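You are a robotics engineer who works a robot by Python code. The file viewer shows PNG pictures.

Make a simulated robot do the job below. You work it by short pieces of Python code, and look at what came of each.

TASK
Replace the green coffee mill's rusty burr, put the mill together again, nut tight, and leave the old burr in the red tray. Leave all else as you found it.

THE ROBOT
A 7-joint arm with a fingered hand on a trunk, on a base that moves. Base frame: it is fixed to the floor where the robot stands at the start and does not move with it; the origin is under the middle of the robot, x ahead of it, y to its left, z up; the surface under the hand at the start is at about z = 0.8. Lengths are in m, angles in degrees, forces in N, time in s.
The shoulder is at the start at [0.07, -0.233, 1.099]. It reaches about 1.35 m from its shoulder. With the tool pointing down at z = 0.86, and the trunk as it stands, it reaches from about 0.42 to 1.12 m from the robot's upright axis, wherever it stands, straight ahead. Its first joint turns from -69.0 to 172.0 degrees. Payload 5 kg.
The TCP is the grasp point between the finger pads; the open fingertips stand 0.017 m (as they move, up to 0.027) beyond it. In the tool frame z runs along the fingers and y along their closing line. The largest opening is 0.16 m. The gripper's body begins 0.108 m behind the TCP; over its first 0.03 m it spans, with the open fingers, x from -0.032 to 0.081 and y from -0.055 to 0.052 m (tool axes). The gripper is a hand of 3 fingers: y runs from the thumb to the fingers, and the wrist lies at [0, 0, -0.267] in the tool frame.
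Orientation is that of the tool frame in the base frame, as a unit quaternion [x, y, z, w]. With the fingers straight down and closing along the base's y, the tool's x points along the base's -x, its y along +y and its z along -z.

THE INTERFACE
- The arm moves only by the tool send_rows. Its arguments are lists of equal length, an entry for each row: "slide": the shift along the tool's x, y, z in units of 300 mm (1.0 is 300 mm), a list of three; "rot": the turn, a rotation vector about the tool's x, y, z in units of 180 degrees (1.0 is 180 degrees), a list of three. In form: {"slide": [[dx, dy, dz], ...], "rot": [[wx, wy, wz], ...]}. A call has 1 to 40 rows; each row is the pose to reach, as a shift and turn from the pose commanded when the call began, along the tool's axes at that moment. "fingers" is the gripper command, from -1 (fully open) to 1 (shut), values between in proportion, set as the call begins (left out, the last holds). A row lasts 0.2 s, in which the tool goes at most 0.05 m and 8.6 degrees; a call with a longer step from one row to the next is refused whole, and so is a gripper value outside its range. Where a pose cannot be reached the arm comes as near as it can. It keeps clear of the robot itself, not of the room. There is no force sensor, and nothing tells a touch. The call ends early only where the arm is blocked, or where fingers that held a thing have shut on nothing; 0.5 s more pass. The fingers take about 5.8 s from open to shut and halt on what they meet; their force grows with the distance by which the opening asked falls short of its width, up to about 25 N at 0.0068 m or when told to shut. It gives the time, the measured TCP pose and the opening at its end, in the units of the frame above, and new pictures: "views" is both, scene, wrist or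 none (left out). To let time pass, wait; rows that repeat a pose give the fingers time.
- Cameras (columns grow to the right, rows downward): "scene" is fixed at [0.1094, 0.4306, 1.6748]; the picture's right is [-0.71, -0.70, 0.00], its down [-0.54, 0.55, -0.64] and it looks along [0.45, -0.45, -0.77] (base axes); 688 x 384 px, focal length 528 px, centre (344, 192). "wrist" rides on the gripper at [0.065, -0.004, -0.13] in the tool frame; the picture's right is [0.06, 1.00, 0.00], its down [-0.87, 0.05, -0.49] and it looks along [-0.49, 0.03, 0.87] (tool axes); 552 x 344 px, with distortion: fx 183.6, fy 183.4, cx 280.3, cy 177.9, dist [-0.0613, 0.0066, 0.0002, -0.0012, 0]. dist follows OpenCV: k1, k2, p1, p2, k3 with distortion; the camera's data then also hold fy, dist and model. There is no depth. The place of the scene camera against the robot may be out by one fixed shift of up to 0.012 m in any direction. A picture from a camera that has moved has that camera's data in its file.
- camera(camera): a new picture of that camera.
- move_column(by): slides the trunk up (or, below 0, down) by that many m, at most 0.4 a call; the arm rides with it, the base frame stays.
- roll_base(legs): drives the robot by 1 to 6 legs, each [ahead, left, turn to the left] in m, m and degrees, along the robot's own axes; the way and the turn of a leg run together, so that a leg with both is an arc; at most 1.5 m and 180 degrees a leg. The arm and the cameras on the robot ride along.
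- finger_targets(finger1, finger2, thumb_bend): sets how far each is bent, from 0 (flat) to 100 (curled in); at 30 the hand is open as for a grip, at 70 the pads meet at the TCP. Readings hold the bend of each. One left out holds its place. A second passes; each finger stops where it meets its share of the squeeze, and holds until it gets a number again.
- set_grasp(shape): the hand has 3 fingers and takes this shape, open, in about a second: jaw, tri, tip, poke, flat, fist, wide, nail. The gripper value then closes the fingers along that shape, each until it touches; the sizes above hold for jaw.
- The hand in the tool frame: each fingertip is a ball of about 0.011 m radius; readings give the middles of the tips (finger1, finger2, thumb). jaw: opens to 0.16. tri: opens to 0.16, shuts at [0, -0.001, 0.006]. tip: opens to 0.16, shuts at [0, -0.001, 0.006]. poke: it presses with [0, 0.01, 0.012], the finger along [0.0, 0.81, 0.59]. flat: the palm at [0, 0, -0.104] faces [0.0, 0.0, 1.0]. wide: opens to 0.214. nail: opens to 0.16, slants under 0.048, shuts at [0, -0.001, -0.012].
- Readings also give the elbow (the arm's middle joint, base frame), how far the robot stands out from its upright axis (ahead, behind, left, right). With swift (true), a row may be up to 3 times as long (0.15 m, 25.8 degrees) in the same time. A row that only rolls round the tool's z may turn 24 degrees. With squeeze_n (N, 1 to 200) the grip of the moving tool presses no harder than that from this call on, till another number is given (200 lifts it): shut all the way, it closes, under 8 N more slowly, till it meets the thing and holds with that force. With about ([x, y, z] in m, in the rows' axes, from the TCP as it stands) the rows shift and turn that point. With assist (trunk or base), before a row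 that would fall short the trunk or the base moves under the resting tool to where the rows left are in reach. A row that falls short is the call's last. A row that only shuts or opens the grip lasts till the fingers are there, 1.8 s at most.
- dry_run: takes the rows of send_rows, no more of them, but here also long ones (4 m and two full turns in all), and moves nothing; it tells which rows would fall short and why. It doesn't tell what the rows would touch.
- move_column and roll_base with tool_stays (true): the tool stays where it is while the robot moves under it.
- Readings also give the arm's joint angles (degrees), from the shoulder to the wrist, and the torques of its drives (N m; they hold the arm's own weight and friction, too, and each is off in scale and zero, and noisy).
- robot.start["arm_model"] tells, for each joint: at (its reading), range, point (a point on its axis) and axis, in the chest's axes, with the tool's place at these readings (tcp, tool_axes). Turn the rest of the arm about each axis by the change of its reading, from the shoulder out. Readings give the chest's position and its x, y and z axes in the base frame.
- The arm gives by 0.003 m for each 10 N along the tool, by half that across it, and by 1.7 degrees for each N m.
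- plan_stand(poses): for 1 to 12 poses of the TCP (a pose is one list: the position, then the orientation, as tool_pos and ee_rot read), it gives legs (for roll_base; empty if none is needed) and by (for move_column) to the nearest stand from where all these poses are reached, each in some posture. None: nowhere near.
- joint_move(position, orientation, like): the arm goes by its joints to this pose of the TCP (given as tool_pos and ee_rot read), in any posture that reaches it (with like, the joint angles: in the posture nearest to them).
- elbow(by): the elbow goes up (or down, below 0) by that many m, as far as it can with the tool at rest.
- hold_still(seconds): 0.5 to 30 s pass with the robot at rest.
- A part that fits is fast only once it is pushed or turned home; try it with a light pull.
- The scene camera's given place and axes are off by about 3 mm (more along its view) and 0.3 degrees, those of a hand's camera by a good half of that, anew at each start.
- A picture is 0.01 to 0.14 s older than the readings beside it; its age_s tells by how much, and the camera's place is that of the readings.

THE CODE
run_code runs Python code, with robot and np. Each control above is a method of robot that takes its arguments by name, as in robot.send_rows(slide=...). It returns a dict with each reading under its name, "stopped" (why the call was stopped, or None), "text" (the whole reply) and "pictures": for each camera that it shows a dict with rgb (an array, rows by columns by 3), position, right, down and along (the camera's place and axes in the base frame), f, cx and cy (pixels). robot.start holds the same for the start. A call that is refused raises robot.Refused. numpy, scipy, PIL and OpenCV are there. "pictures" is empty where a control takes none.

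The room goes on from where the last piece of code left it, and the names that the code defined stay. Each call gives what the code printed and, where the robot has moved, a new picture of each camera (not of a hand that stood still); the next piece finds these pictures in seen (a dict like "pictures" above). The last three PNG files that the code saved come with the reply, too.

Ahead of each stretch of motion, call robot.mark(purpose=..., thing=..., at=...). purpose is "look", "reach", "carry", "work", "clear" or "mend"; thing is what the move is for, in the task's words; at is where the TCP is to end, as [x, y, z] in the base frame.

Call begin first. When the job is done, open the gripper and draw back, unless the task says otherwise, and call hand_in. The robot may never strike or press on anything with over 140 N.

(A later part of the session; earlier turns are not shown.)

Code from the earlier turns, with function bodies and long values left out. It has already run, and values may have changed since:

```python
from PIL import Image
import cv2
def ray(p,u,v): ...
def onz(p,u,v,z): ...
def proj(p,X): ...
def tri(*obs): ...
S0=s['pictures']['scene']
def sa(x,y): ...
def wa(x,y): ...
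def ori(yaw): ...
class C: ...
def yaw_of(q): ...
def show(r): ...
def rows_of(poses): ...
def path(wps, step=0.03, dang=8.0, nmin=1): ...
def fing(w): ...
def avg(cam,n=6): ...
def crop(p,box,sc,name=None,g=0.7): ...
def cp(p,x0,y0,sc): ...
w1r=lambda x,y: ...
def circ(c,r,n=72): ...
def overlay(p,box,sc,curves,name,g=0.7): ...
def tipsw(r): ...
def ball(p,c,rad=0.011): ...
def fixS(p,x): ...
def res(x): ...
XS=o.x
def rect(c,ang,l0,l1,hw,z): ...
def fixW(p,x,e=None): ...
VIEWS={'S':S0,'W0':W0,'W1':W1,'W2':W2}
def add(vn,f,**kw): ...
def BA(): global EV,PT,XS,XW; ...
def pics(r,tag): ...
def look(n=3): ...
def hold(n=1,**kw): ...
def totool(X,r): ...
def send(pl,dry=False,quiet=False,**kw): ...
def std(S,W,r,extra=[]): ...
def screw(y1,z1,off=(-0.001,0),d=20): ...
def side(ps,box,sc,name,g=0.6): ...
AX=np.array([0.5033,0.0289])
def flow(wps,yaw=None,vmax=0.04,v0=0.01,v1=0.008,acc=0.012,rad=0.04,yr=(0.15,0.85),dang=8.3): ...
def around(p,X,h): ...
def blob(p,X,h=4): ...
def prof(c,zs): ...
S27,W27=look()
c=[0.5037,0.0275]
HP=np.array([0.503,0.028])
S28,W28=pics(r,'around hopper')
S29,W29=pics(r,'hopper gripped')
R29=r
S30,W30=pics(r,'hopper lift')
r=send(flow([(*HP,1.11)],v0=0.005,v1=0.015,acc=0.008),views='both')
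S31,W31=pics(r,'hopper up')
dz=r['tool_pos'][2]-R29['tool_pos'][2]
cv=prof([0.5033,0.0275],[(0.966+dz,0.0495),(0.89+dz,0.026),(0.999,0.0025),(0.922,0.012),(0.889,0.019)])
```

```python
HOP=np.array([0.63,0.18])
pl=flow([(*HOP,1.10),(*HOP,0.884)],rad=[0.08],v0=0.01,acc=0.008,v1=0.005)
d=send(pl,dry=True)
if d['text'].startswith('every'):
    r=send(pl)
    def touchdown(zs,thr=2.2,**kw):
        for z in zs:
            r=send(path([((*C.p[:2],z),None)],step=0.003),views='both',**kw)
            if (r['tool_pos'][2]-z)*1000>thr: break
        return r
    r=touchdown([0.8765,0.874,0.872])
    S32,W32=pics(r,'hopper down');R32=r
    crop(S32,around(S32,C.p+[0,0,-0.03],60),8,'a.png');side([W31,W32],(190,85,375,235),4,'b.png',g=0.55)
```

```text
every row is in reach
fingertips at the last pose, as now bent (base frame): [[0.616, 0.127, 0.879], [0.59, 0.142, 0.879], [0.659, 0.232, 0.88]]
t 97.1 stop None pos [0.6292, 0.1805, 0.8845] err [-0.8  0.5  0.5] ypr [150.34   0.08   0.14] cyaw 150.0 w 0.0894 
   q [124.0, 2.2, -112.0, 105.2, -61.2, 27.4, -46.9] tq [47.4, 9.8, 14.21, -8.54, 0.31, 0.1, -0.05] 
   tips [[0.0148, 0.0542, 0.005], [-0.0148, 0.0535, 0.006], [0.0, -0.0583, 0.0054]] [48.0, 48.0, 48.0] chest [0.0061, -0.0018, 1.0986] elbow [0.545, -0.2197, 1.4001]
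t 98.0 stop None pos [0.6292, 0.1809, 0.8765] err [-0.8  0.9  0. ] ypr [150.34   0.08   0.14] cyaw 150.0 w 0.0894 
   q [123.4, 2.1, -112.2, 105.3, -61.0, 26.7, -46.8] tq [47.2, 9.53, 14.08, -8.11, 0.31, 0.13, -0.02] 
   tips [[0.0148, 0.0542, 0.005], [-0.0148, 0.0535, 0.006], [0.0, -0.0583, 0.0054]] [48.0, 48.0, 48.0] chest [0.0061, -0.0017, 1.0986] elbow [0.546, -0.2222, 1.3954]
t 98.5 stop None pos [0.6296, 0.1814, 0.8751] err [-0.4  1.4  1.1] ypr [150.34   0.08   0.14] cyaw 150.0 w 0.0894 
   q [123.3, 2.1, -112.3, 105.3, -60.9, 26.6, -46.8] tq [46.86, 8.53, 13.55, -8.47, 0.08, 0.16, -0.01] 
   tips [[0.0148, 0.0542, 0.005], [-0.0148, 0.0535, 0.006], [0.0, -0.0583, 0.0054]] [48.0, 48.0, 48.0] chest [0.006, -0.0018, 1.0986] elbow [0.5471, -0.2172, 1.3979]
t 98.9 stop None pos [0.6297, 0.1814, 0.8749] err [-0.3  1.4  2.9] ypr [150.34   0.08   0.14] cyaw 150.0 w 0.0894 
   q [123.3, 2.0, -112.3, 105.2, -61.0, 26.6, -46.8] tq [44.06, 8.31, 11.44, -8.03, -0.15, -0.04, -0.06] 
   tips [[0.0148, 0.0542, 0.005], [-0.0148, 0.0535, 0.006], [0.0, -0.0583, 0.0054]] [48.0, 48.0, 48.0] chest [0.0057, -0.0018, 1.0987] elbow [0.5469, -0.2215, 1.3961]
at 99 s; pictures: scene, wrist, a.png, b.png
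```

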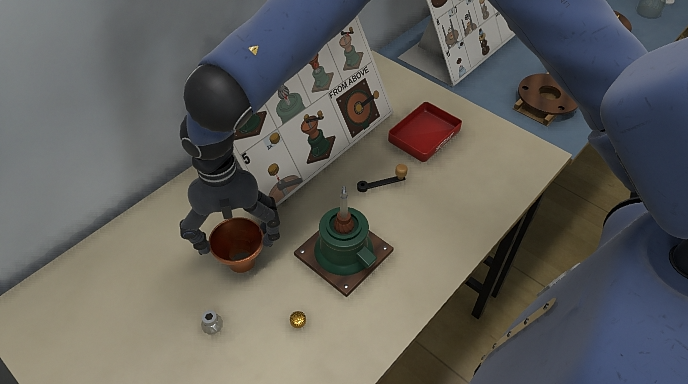

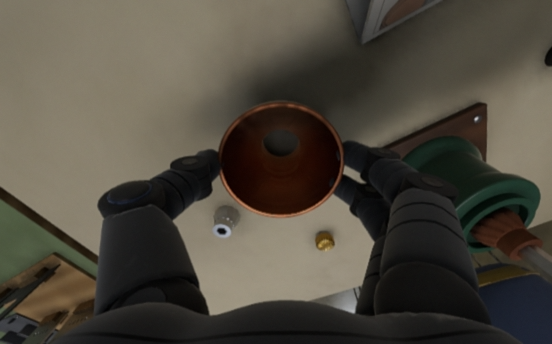

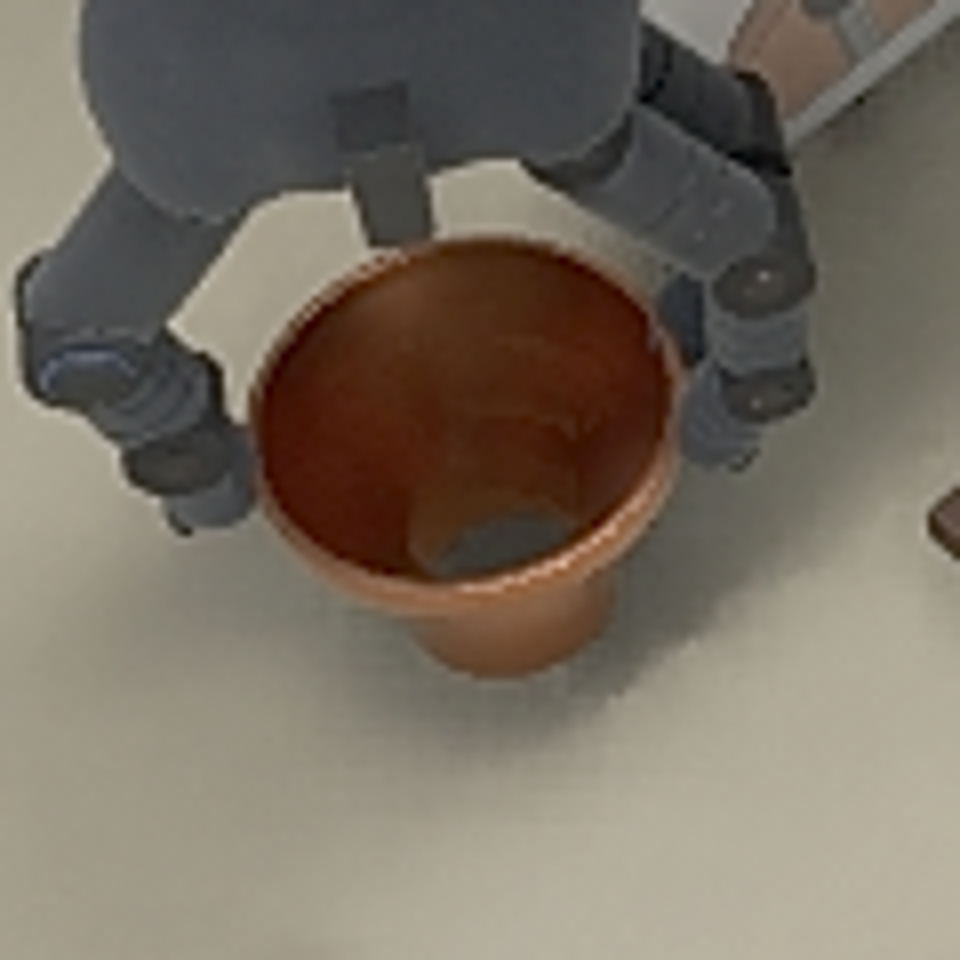

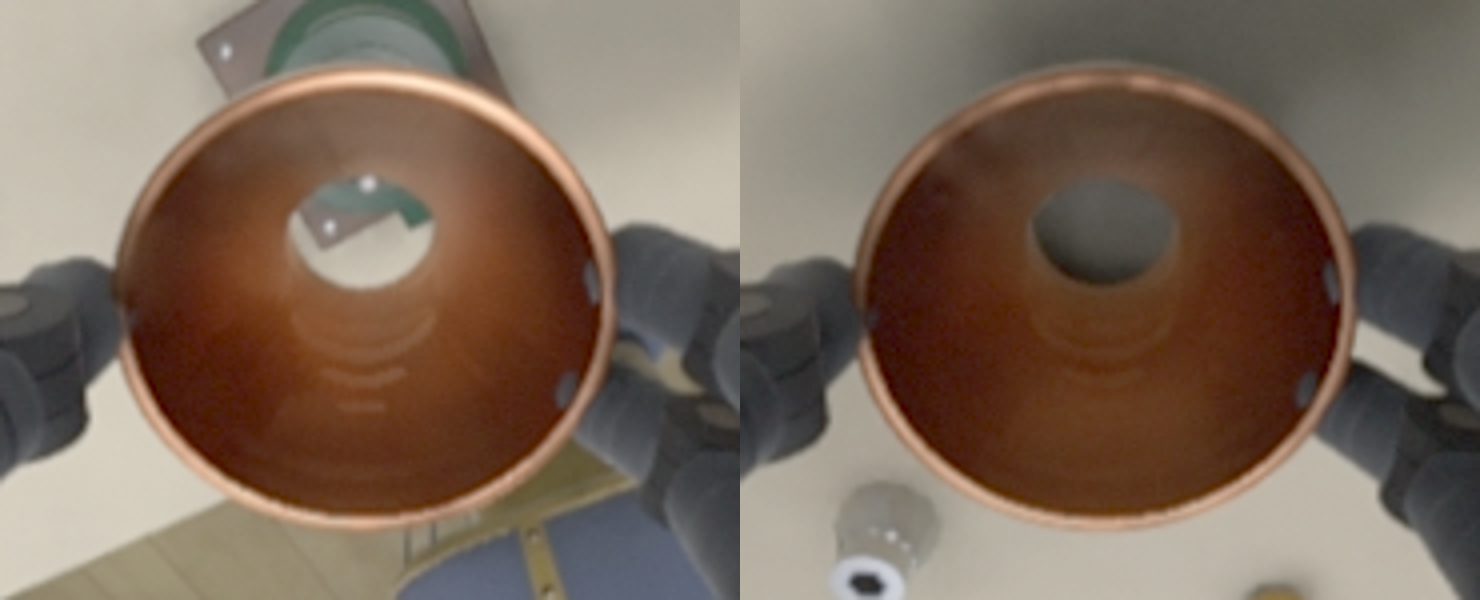

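```python
def ortho(p,c,h=0.016,n=400,g=0.6,hexa=None):
    # top-down picture of the plane z=c[2]; right=+x, up=+y
    t=np.linspace(-h,h,n);xx,yy=np.meshgrid(t,-t)
    X=np.stack([c[0]+xx.ravel(),c[1]+yy.ravel(),np.full(n*n,c[2])],1)
    uv=proj(p,X).reshape(n,n,2).astype(np.float32)
    im=cv2.remap((255*(p['rgb']/255.)**g).astype(np.uint8),uv[...,0],uv[...,1],cv2.INTER_CUBIC)
    cv2.drawMarker(im,(n//2,n//2),(0,255,255),0,10,1)
    if hexa:
        a=np.radians(hexa[0]+60*np.arange(7));pts=np.stack([n/2+hexa[1]/h*n/2*np.cos(a),n/2-hexa[1]/h*n/2*np.sin(a)],1)
        cv2.polylines(im,[(pts*16).astype(np.int32)],False,(0,255,255),1,cv2.LINE_AA,4)
        cv2.circle(im,(n//2,n//2),int(0.012/h*n/2),(255,255,0),1,cv2.LINE_AA)
    return im
S32,W32=look()
B=[0.5627,0.2991,0.832]
a=np.hstack([ortho(p,B) for p in (S32,W32,EV['W16'],W29)])
b=np.hstack([ortho(p,[0.5035,0.028,0.976],hexa=(2.7,0.0069)) for p in (S32,W27,W28,W29)])
Image.fromarray(np.vstack([a,b])).save('a.png')
cv=prof([0.5035,0.0275],[(0.922,0.012),(0.910,0.012),(0.889,0.019),(0.895,0.027),(0.895,0.032)])
overlay(W32,(440,170,552,290),8,cv,'b.png');overlay(S32,(315,180,375,250),14,cv,'c.png');
```

```text
at 99 s; pictures: a.png, b.png, c.png
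```

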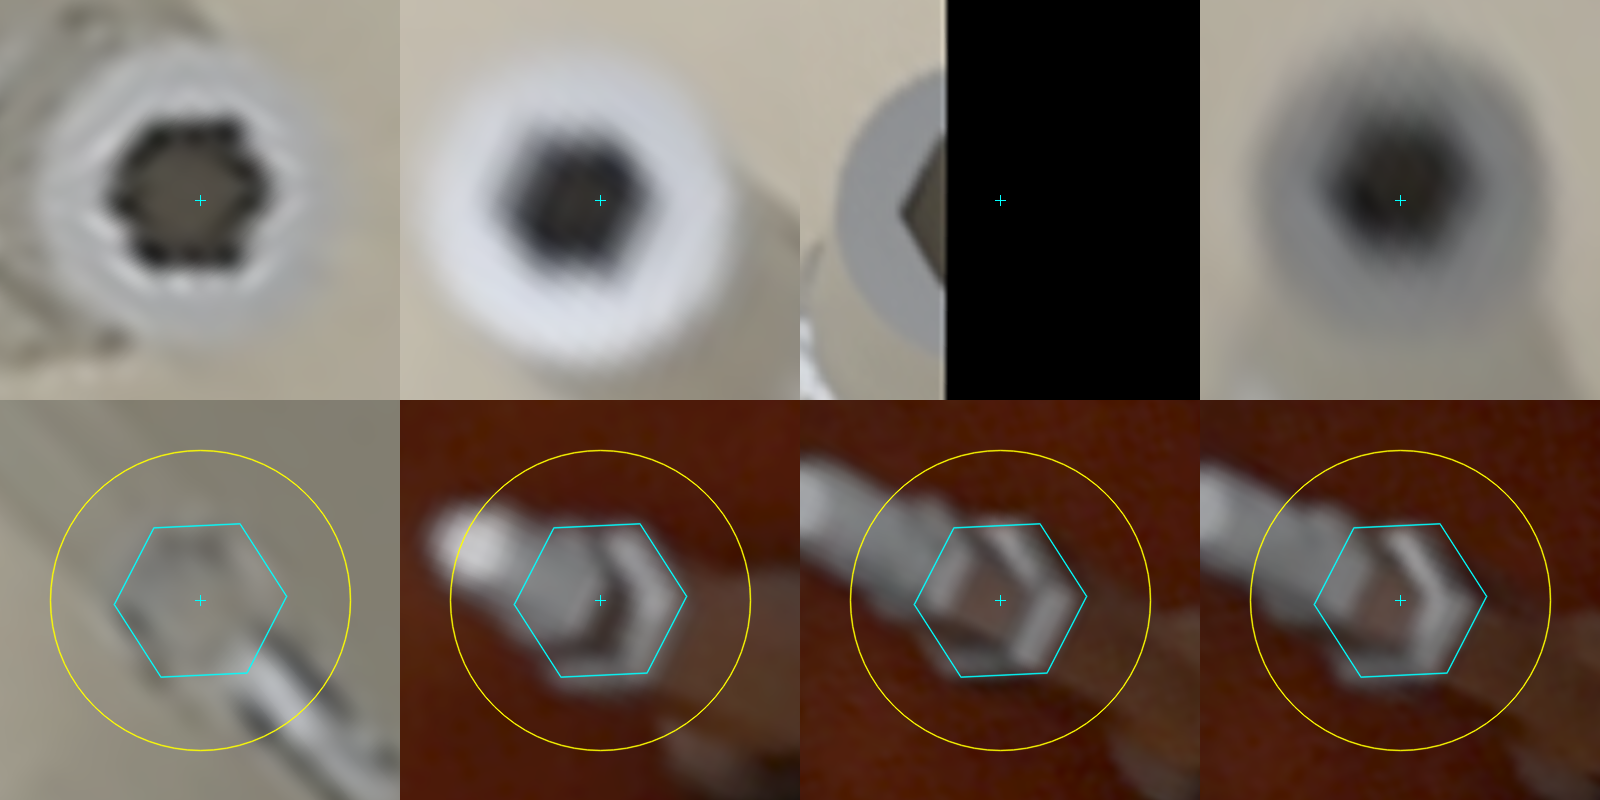

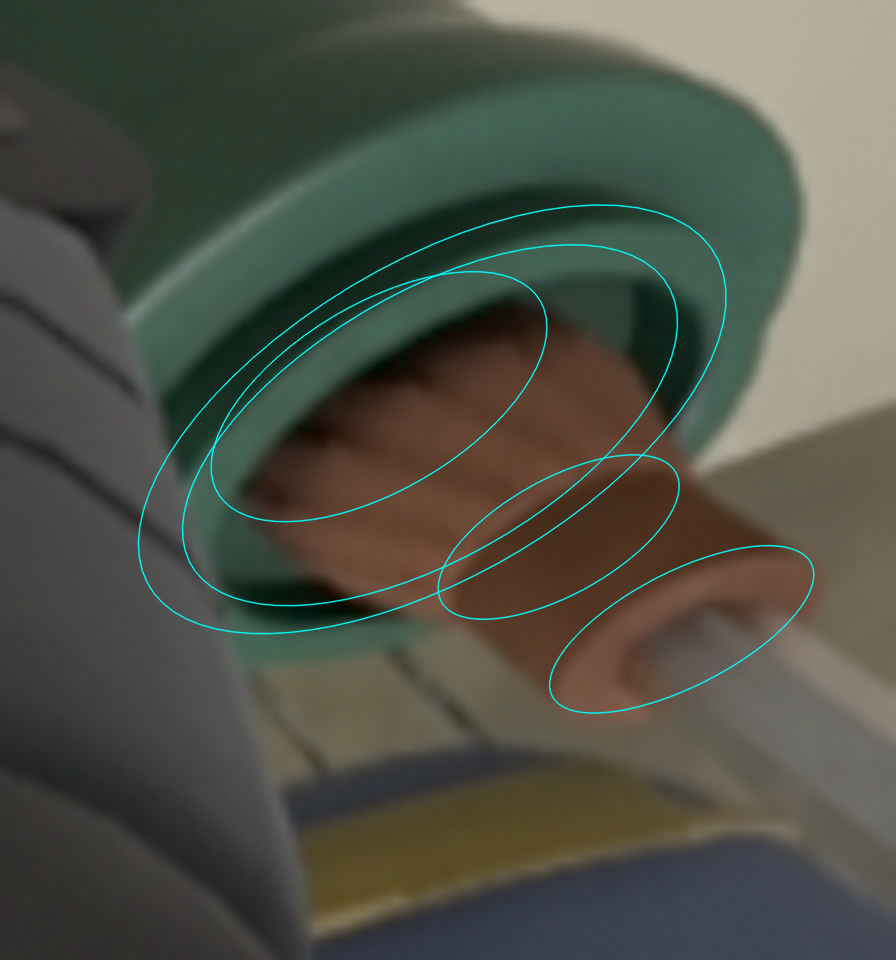

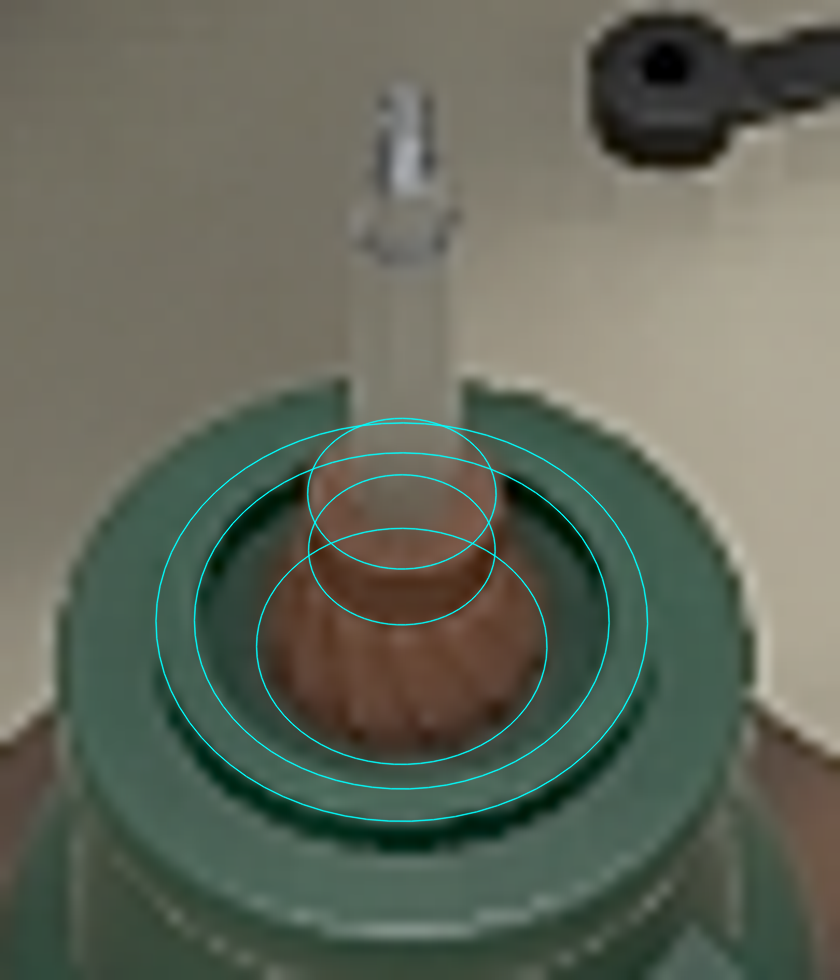

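```python
robot.mark(purpose="clear",thing="the mill's hopper",at=[*HOP,0.92])
r=send([(np.array([*HOP,0.8745]),C.yaw)]*4+[(np.array([*HOP,z]),C.yaw) for z in(0.882,0.897,0.92)],fingers=fing(0.116),views='both');S33,W33=pics(r,'hopper released')
robot.mark(purpose="reach",thing="the rusty burr",at=[*AX,0.921])
AX=np.array([0.5033,0.0282])
BP=AX-ori(135).apply([0,0.002,0])[:2]
pl=flow([(*HOP,1.05),(*BP,1.05),(*BP,0.9215)],yaw=135,rad=[0.08,0.02],v0=0.015,v1=0.006)
r=send(pl,fingers=fing(0.036),squeeze_n=200,views='both');S34,W34=pics(r,'around old burr');R34=r
cv=prof(AX,[(0.922,0.012),(0.910,0.012),(0.999,0.0025)])
overlay(S34,(295,165,395,265),10,cv+[ball(S34,c,0.0095) for c in tipsw(r)],'a.png',g=0.55);overlay(W34,(210,110,350,290),6,cv,'b.png',g=0.55);
```

```text
t 100.9 stop None pos [0.6306, 0.1799, 0.9205] err [ 0.6 -0.1  0.5] ypr [150.34   0.08   0.14] cyaw 150.0 w 0.1125 
   q [126.5, 2.7, -111.1, 104.6, -61.9, 30.4, -47.6] tq [45.06, 9.32, 13.01, -8.58, 0.15, 0.1, 0.04] 
   tips [[0.0154, 0.0674, 0.0068], [-0.0146, 0.0681, 0.0058], [-0.0004, -0.0697, 0.0056]] [41.0, 41.0, 42.0] chest [0.006, -0.0017, 1.0988] elbow [0.5291, -0.2231, 1.4229]
t 104.4 stop None pos [0.5049, 0.0297, 0.9223] err [0.2 0.1 0.8] ypr [135.23   0.11   0.04] cyaw 135.0 w 0.036 
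   q [128.5, 18.8, -105.8, 130.3, -63.9, 25.7, -22.6] tq [38.93, 1.16, 12.1, -7.5, 0.29, 0.09, 0.02] 
   tips [[0.0151, 0.028, 0.006], [-0.0155, 0.0279, 0.0058], [-0.0003, -0.0294, 0.005]] [61.0, 61.0, 61.0] chest [0.005, -0.0019, 1.0985] elbow [0.5035, -0.3779, 1.4301]
at 104 s; pictures: scene, wrist, a.png, b.png
```

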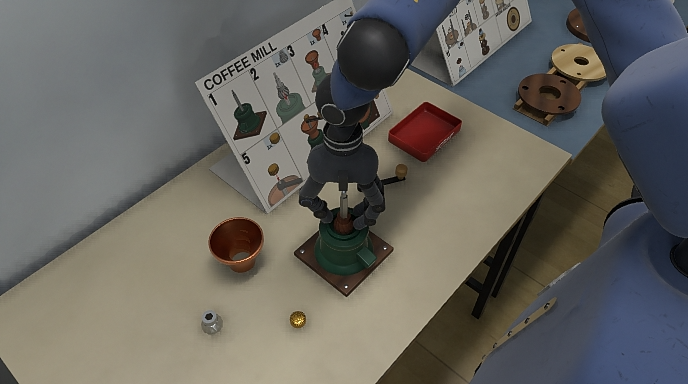

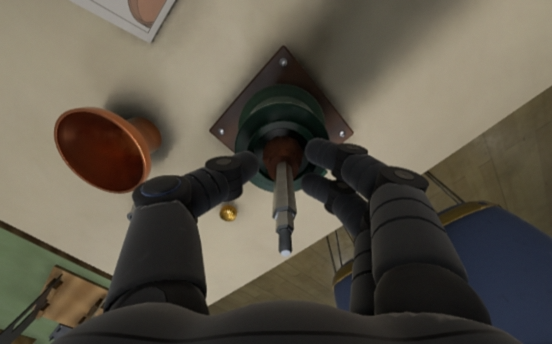

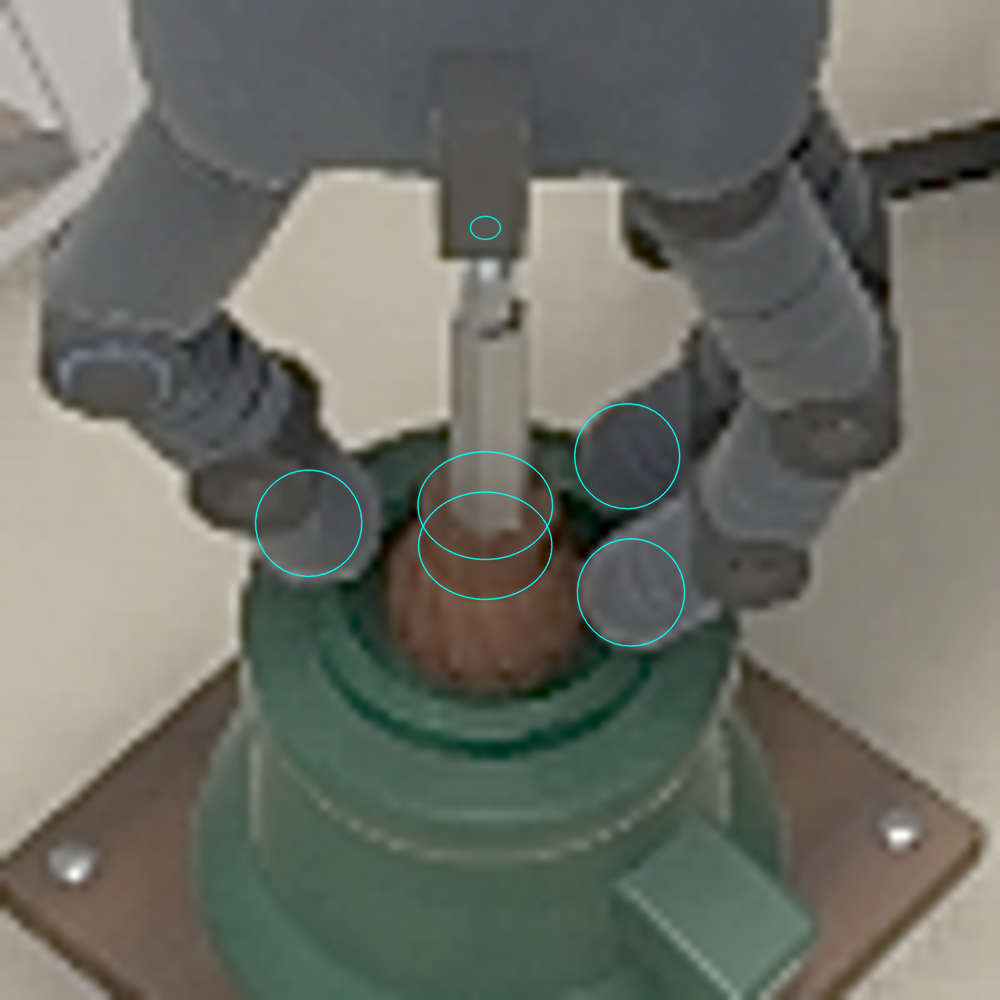

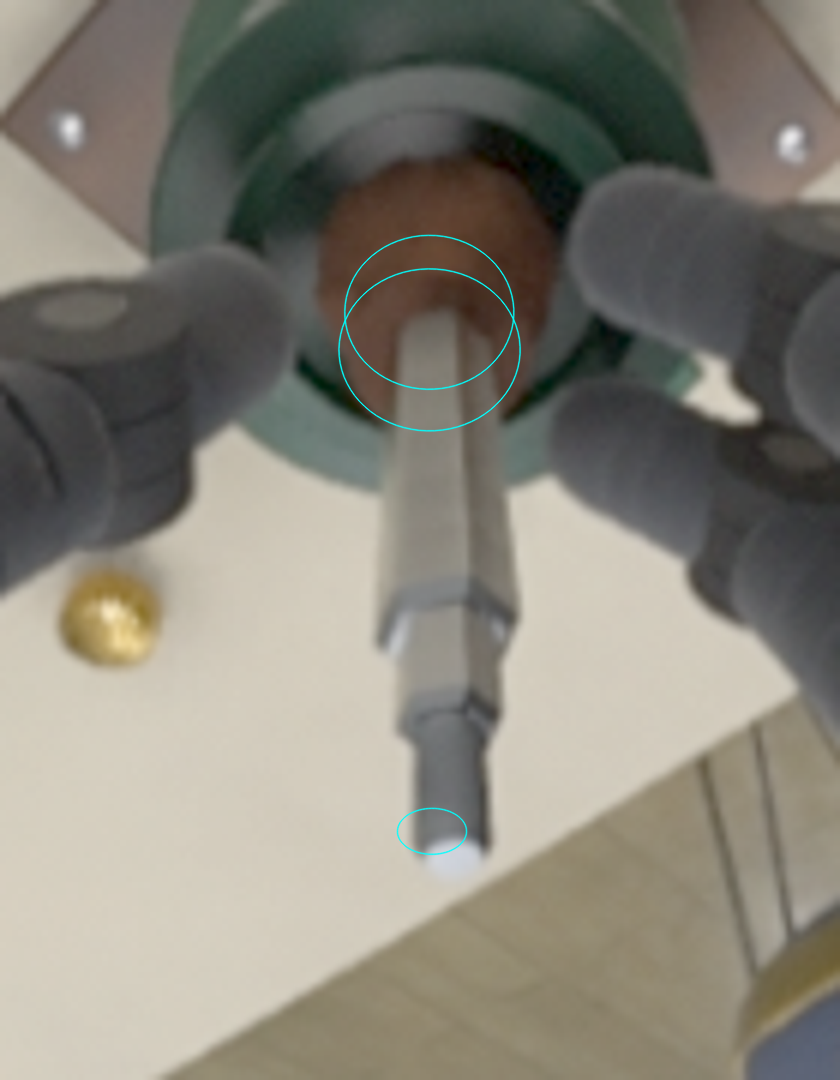

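```python
VIEWS['W34']=avg('wrist',3)
BP=np.array([0.5041,0.029])
r=send([(np.array([*BP,0.9207]),C.yaw)]*2,fingers=fing(0.027),quiet=True)
r=hold(1,fingers=1.0,squeeze_n=18,views='both');S35,W35=pics(r,'old burr gripped');R35=r
robot.mark(purpose="carry",thing="the rusty burr",at=[0.605,-0.34,0.836])
r=send(path([(C.p+[0,0,0.008],None)],step=0.0027),views='both');S36,W36=pics(r,'old burr lift');R36=r
side([S34,S35,S36],(315,180,375,250),9,'a.png',g=0.55);side([W34,W35,W36],(240,120,330,270),6,'b.png',g=0.55)
```

```text
t 106.9 stop None pos [0.5043, 0.0291, 0.9226] err [0.2 0.1 1.9] ypr [135.23   0.11   0.04] cyaw 135.0 w 0.0148 
   q [128.4, 18.7, -105.8, 130.3, -63.9, 25.7, -22.6] tq [38.72, 0.42, 11.49, -7.51, -0.07, 0.19, -0.05] 
   tips [[0.0149, 0.0165, 0.0065], [-0.0143, 0.0163, 0.0061], [-0.0003, -0.0201, 0.0042]] [67.0, 68.0, 66.0] chest [0.0049, -0.0017, 1.0985] elbow [0.5015, -0.3756, 1.4301]
t 107.8 stop None pos [0.5042, 0.0303, 0.9288] err [0.1 1.3 0.1] ypr [135.18   0.26  -0.02] cyaw 135.0 w 0.0149 
   q [128.7, 18.8, -105.5, 130.1, -64.1, 26.5, -22.7] tq [39.99, 1.99, 12.75, -9.08, -0.2, -0.01, -0.08] 
   tips [[0.0146, 0.0165, 0.0065], [-0.0149, 0.0148, 0.0061], [0.001, -0.0179, 0.0039]] [67.0, 68.0, 66.0] chest [0.005, -0.0017, 1.0984] elbow [0.5047, -0.3791, 1.433]
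at 108 s; pictures: scene, wrist, a.png, b.png
```

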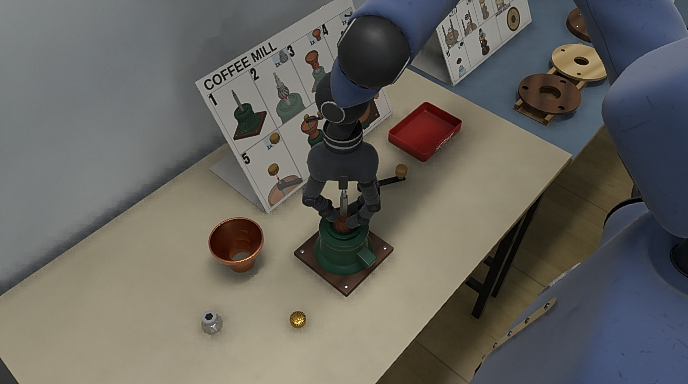

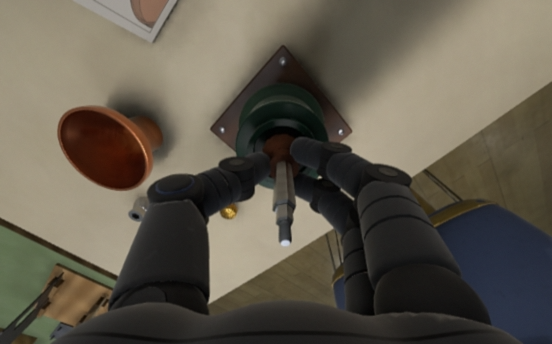

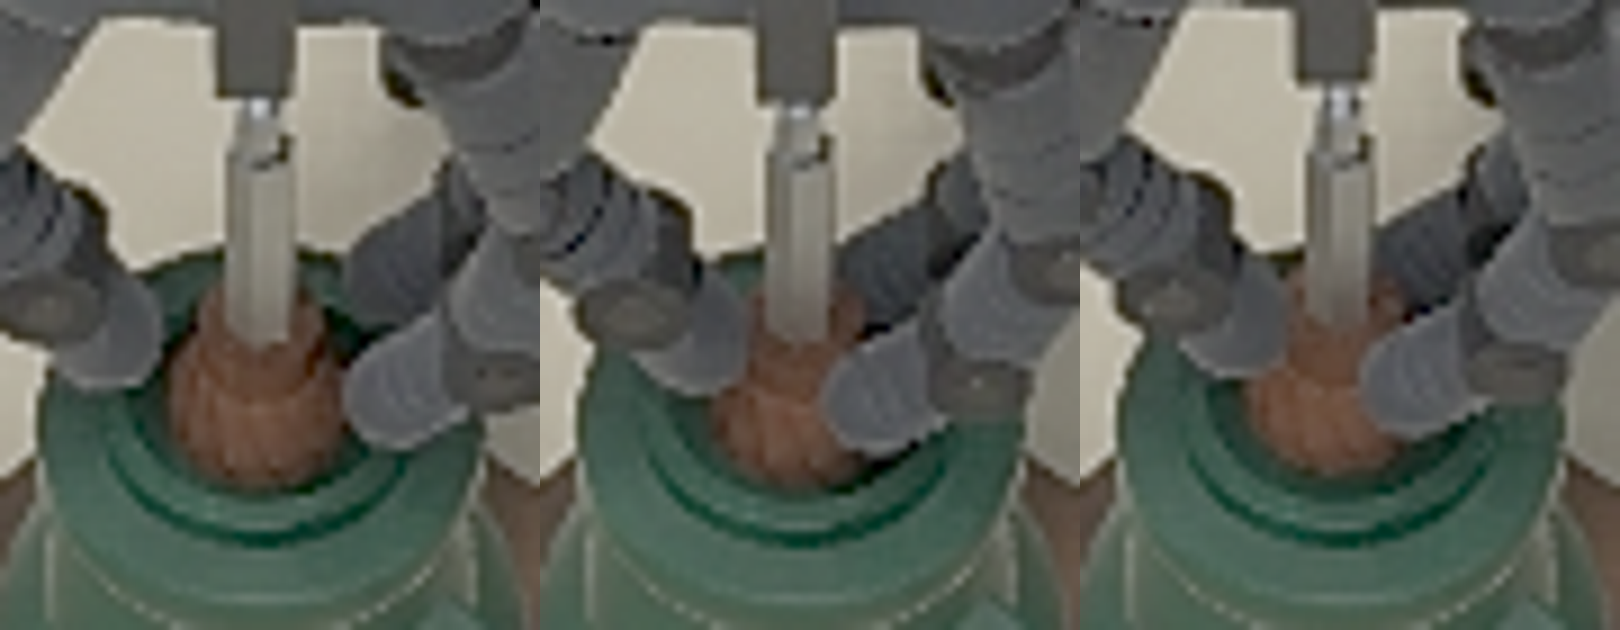

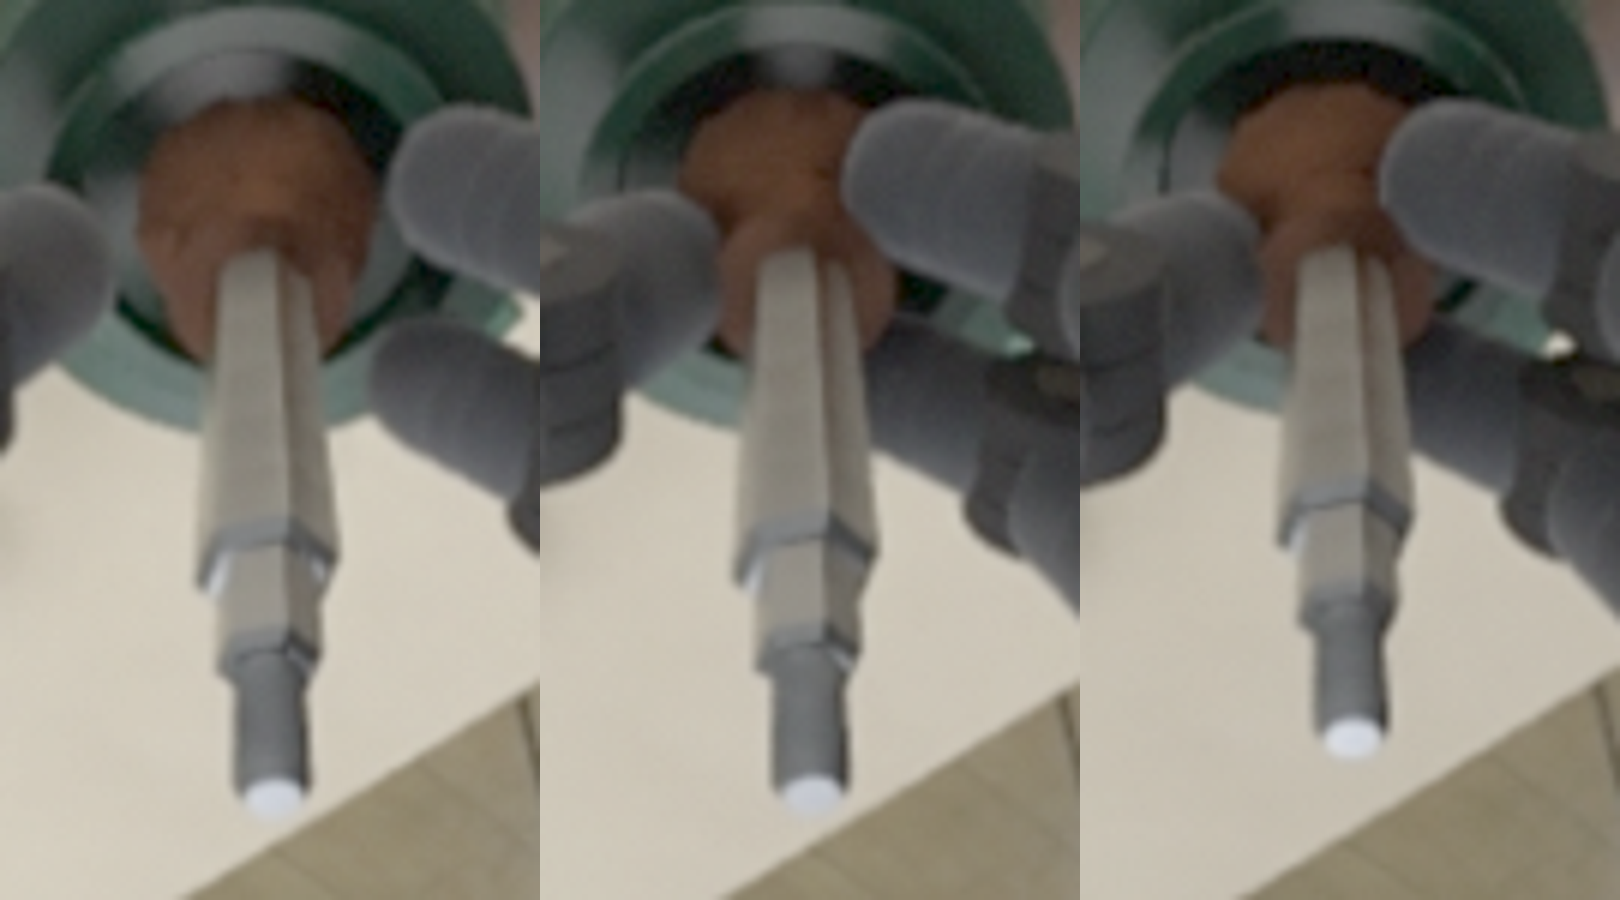

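```python
r=send(flow([(*BP,1.005)],v0=0.006,v1=0.012,vmax=0.014,acc=0.006),views='both');S37,W37=pics(r,'old burr top');R37=r
if r['tool_pos'][2]>1.002 and r['grip_width']>0.012:
    r=send(path([((*BP,1.042),None)],step=0.013),views='both');S38,W38=pics(r,'old burr off');R38=r
    side([S37,S38],(315,150,375,220),12,'a.png',g=0.55);side([W36,W37,W38],(240,100,330,200),6,'b.png',g=0.55)
tc=[onz(fixS(S0,XS),*sa(*xy)[1:],0.825) for xy in [(786,325),(932,402),(776,544),(631,447)]]
print(np.round(tc,3),np.mean(tc,0))
overlay(EV['W19'],(270,185,350,265),10,[np.array(tc+tc[:1])],'c.png');
```

```text
t 109.6 stop None pos [0.5027, 0.0291, 1.0077] err [-1.4  0.1  2.7] ypr [135.08   0.11   0.04] cyaw 135.0 w 0.0151 
   q [134.4, 20.5, -102.0, 127.5, -66.5, 35.0, -25.0] tq [36.12, 0.41, 11.46, -10.53, 0.34, -0.01, -0.04] 
   tips [[0.0146, 0.0165, 0.0065], [-0.0144, 0.0151, 0.0045], [0.001, -0.0179, 0.0039]] [67.0, 68.0, 66.0] chest [0.0045, -0.0019, 1.0985] elbow [0.4599, -0.3924, 1.4707]
t 110.6 stop None pos [0.5037, 0.0309, 1.0429] err [-0.4  1.9  0.9] ypr [135.08   0.11   0.04] cyaw 135.0 w 0.0151 
   q [137.1, 20.9, -101.2, 125.6, -67.5, 38.8, -26.9] tq [36.07, 1.49, 11.54, -10.63, 0.13, 0.27, -0.04] 
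   tips [[0.0146, 0.0165, 0.0065], [-0.0144, 0.0151, 0.0045], [0.001, -0.0179, 0.0039]] [67.0, 68.0, 66.0] chest [0.0046, -0.0018, 1.0981] elbow [0.4427, -0.396, 1.4889]
[[ 0.656 -0.412  0.825]
 [ 0.552 -0.419  0.825]
 [ 0.544 -0.266  0.825]
 [ 0.652 -0.267  0.825]] [ 0.60083719 -0.34099556  0.825     ]
at 111 s; pictures: scene, wrist, a.png, b.png, c.png
```

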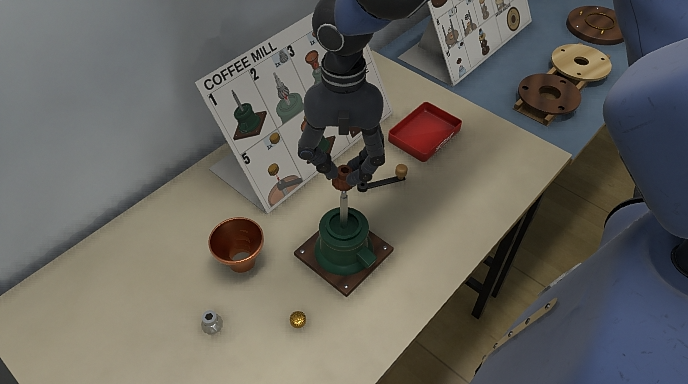

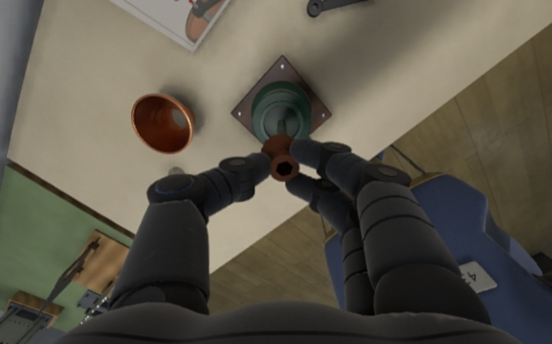

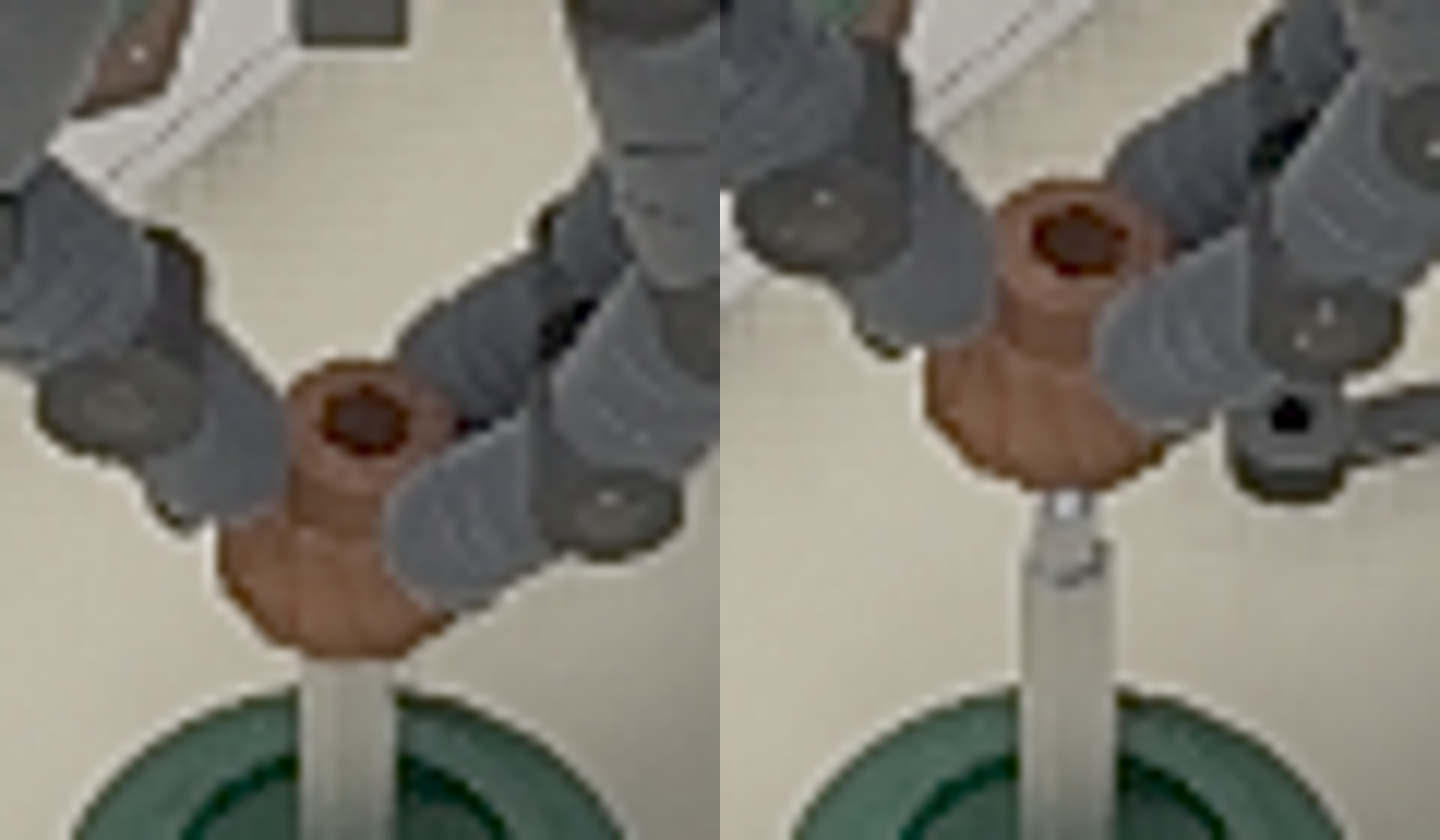

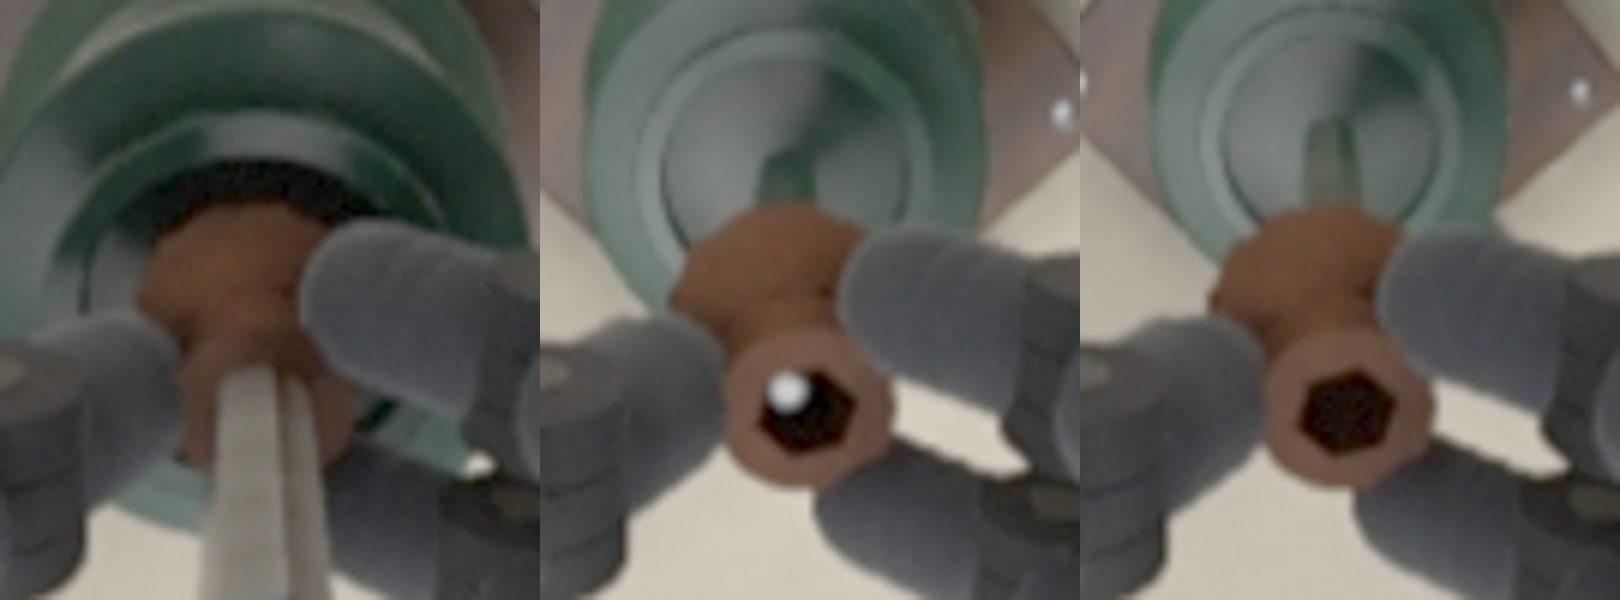

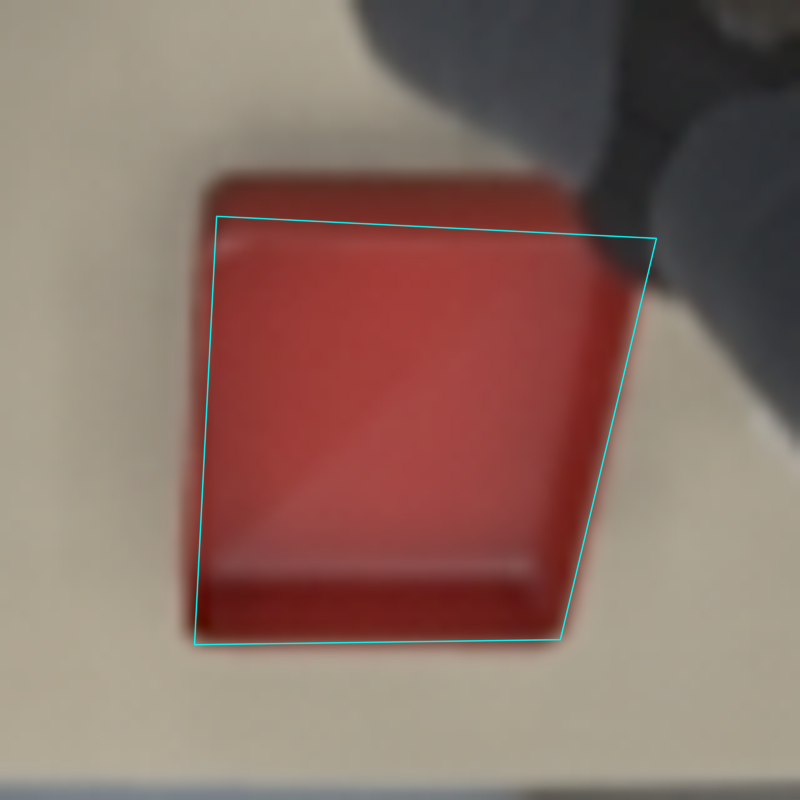

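```python
TR=np.array([0.597,-0.341])
pl=flow([(0.53,-0.07,1.05),(*TR,0.99),(*TR,0.842)],yaw=145,rad=[0.04,0.1],v0=0.01,acc=0.01,v1=0.005)
d=send(pl,dry=True)
if d['text'].startswith('every'):
    r=send(pl)
    r=touchdown([0.8345,0.832])
    S39,W39=pics(r,'burr in tray')
    crop(S39,around(S39,C.p+[0,0,0.0],55),9,'a.png');side([W38,W39],(190,85,375,235),4,'b.png',g=0.55)
```

```text
every row is in reach
fingertips at the last pose, as now bent (base frame): [[0.601, -0.362, 0.837], [0.577, -0.344, 0.838], [0.609, -0.325, 0.839]]
t 114.7 stop None pos [0.5962, -0.3395, 0.8429] err [-0.8  1.5  0.9] ypr [144.98  -0.25   0.04] cyaw 145.0 w 0.0149 
   q [132.4, 53.8, -130.6, 127.6, -72.3, 15.5, -77.5] tq [34.36, -19.26, 14.52, -4.87, 0.32, 0.03, 0.02] 
   tips [[0.0146, 0.0165, 0.0065], [-0.0147, 0.0138, 0.005], [0.001, -0.0179, 0.0039]] [68.0, 69.0, 66.0] chest [0.0038, -0.0056, 1.0976] elbow [0.347, -0.667, 1.3155]
t 115.4 stop None pos [0.5973, -0.3401, 0.8378] err [0.3 0.9 3.3] ypr [144.98  -0.11  -0.03] cyaw 145.0 w 0.0151 
   q [131.8, 53.7, -130.6, 127.4, -72.1, 15.0, -77.6] tq [30.75, -18.71, 11.96, -4.15, 0.23, 0.01, -0.04] 
   tips [[0.0146, 0.0165, 0.0065], [-0.0147, 0.0138, 0.005], [0.001, -0.0179, 0.0039]] [68.0, 69.0, 66.0] chest [0.0034, -0.0053, 1.0978] elbow [0.3521, -0.6689, 1.3159]
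at 115 s; pictures: scene, wrist, a.png, b.png
```

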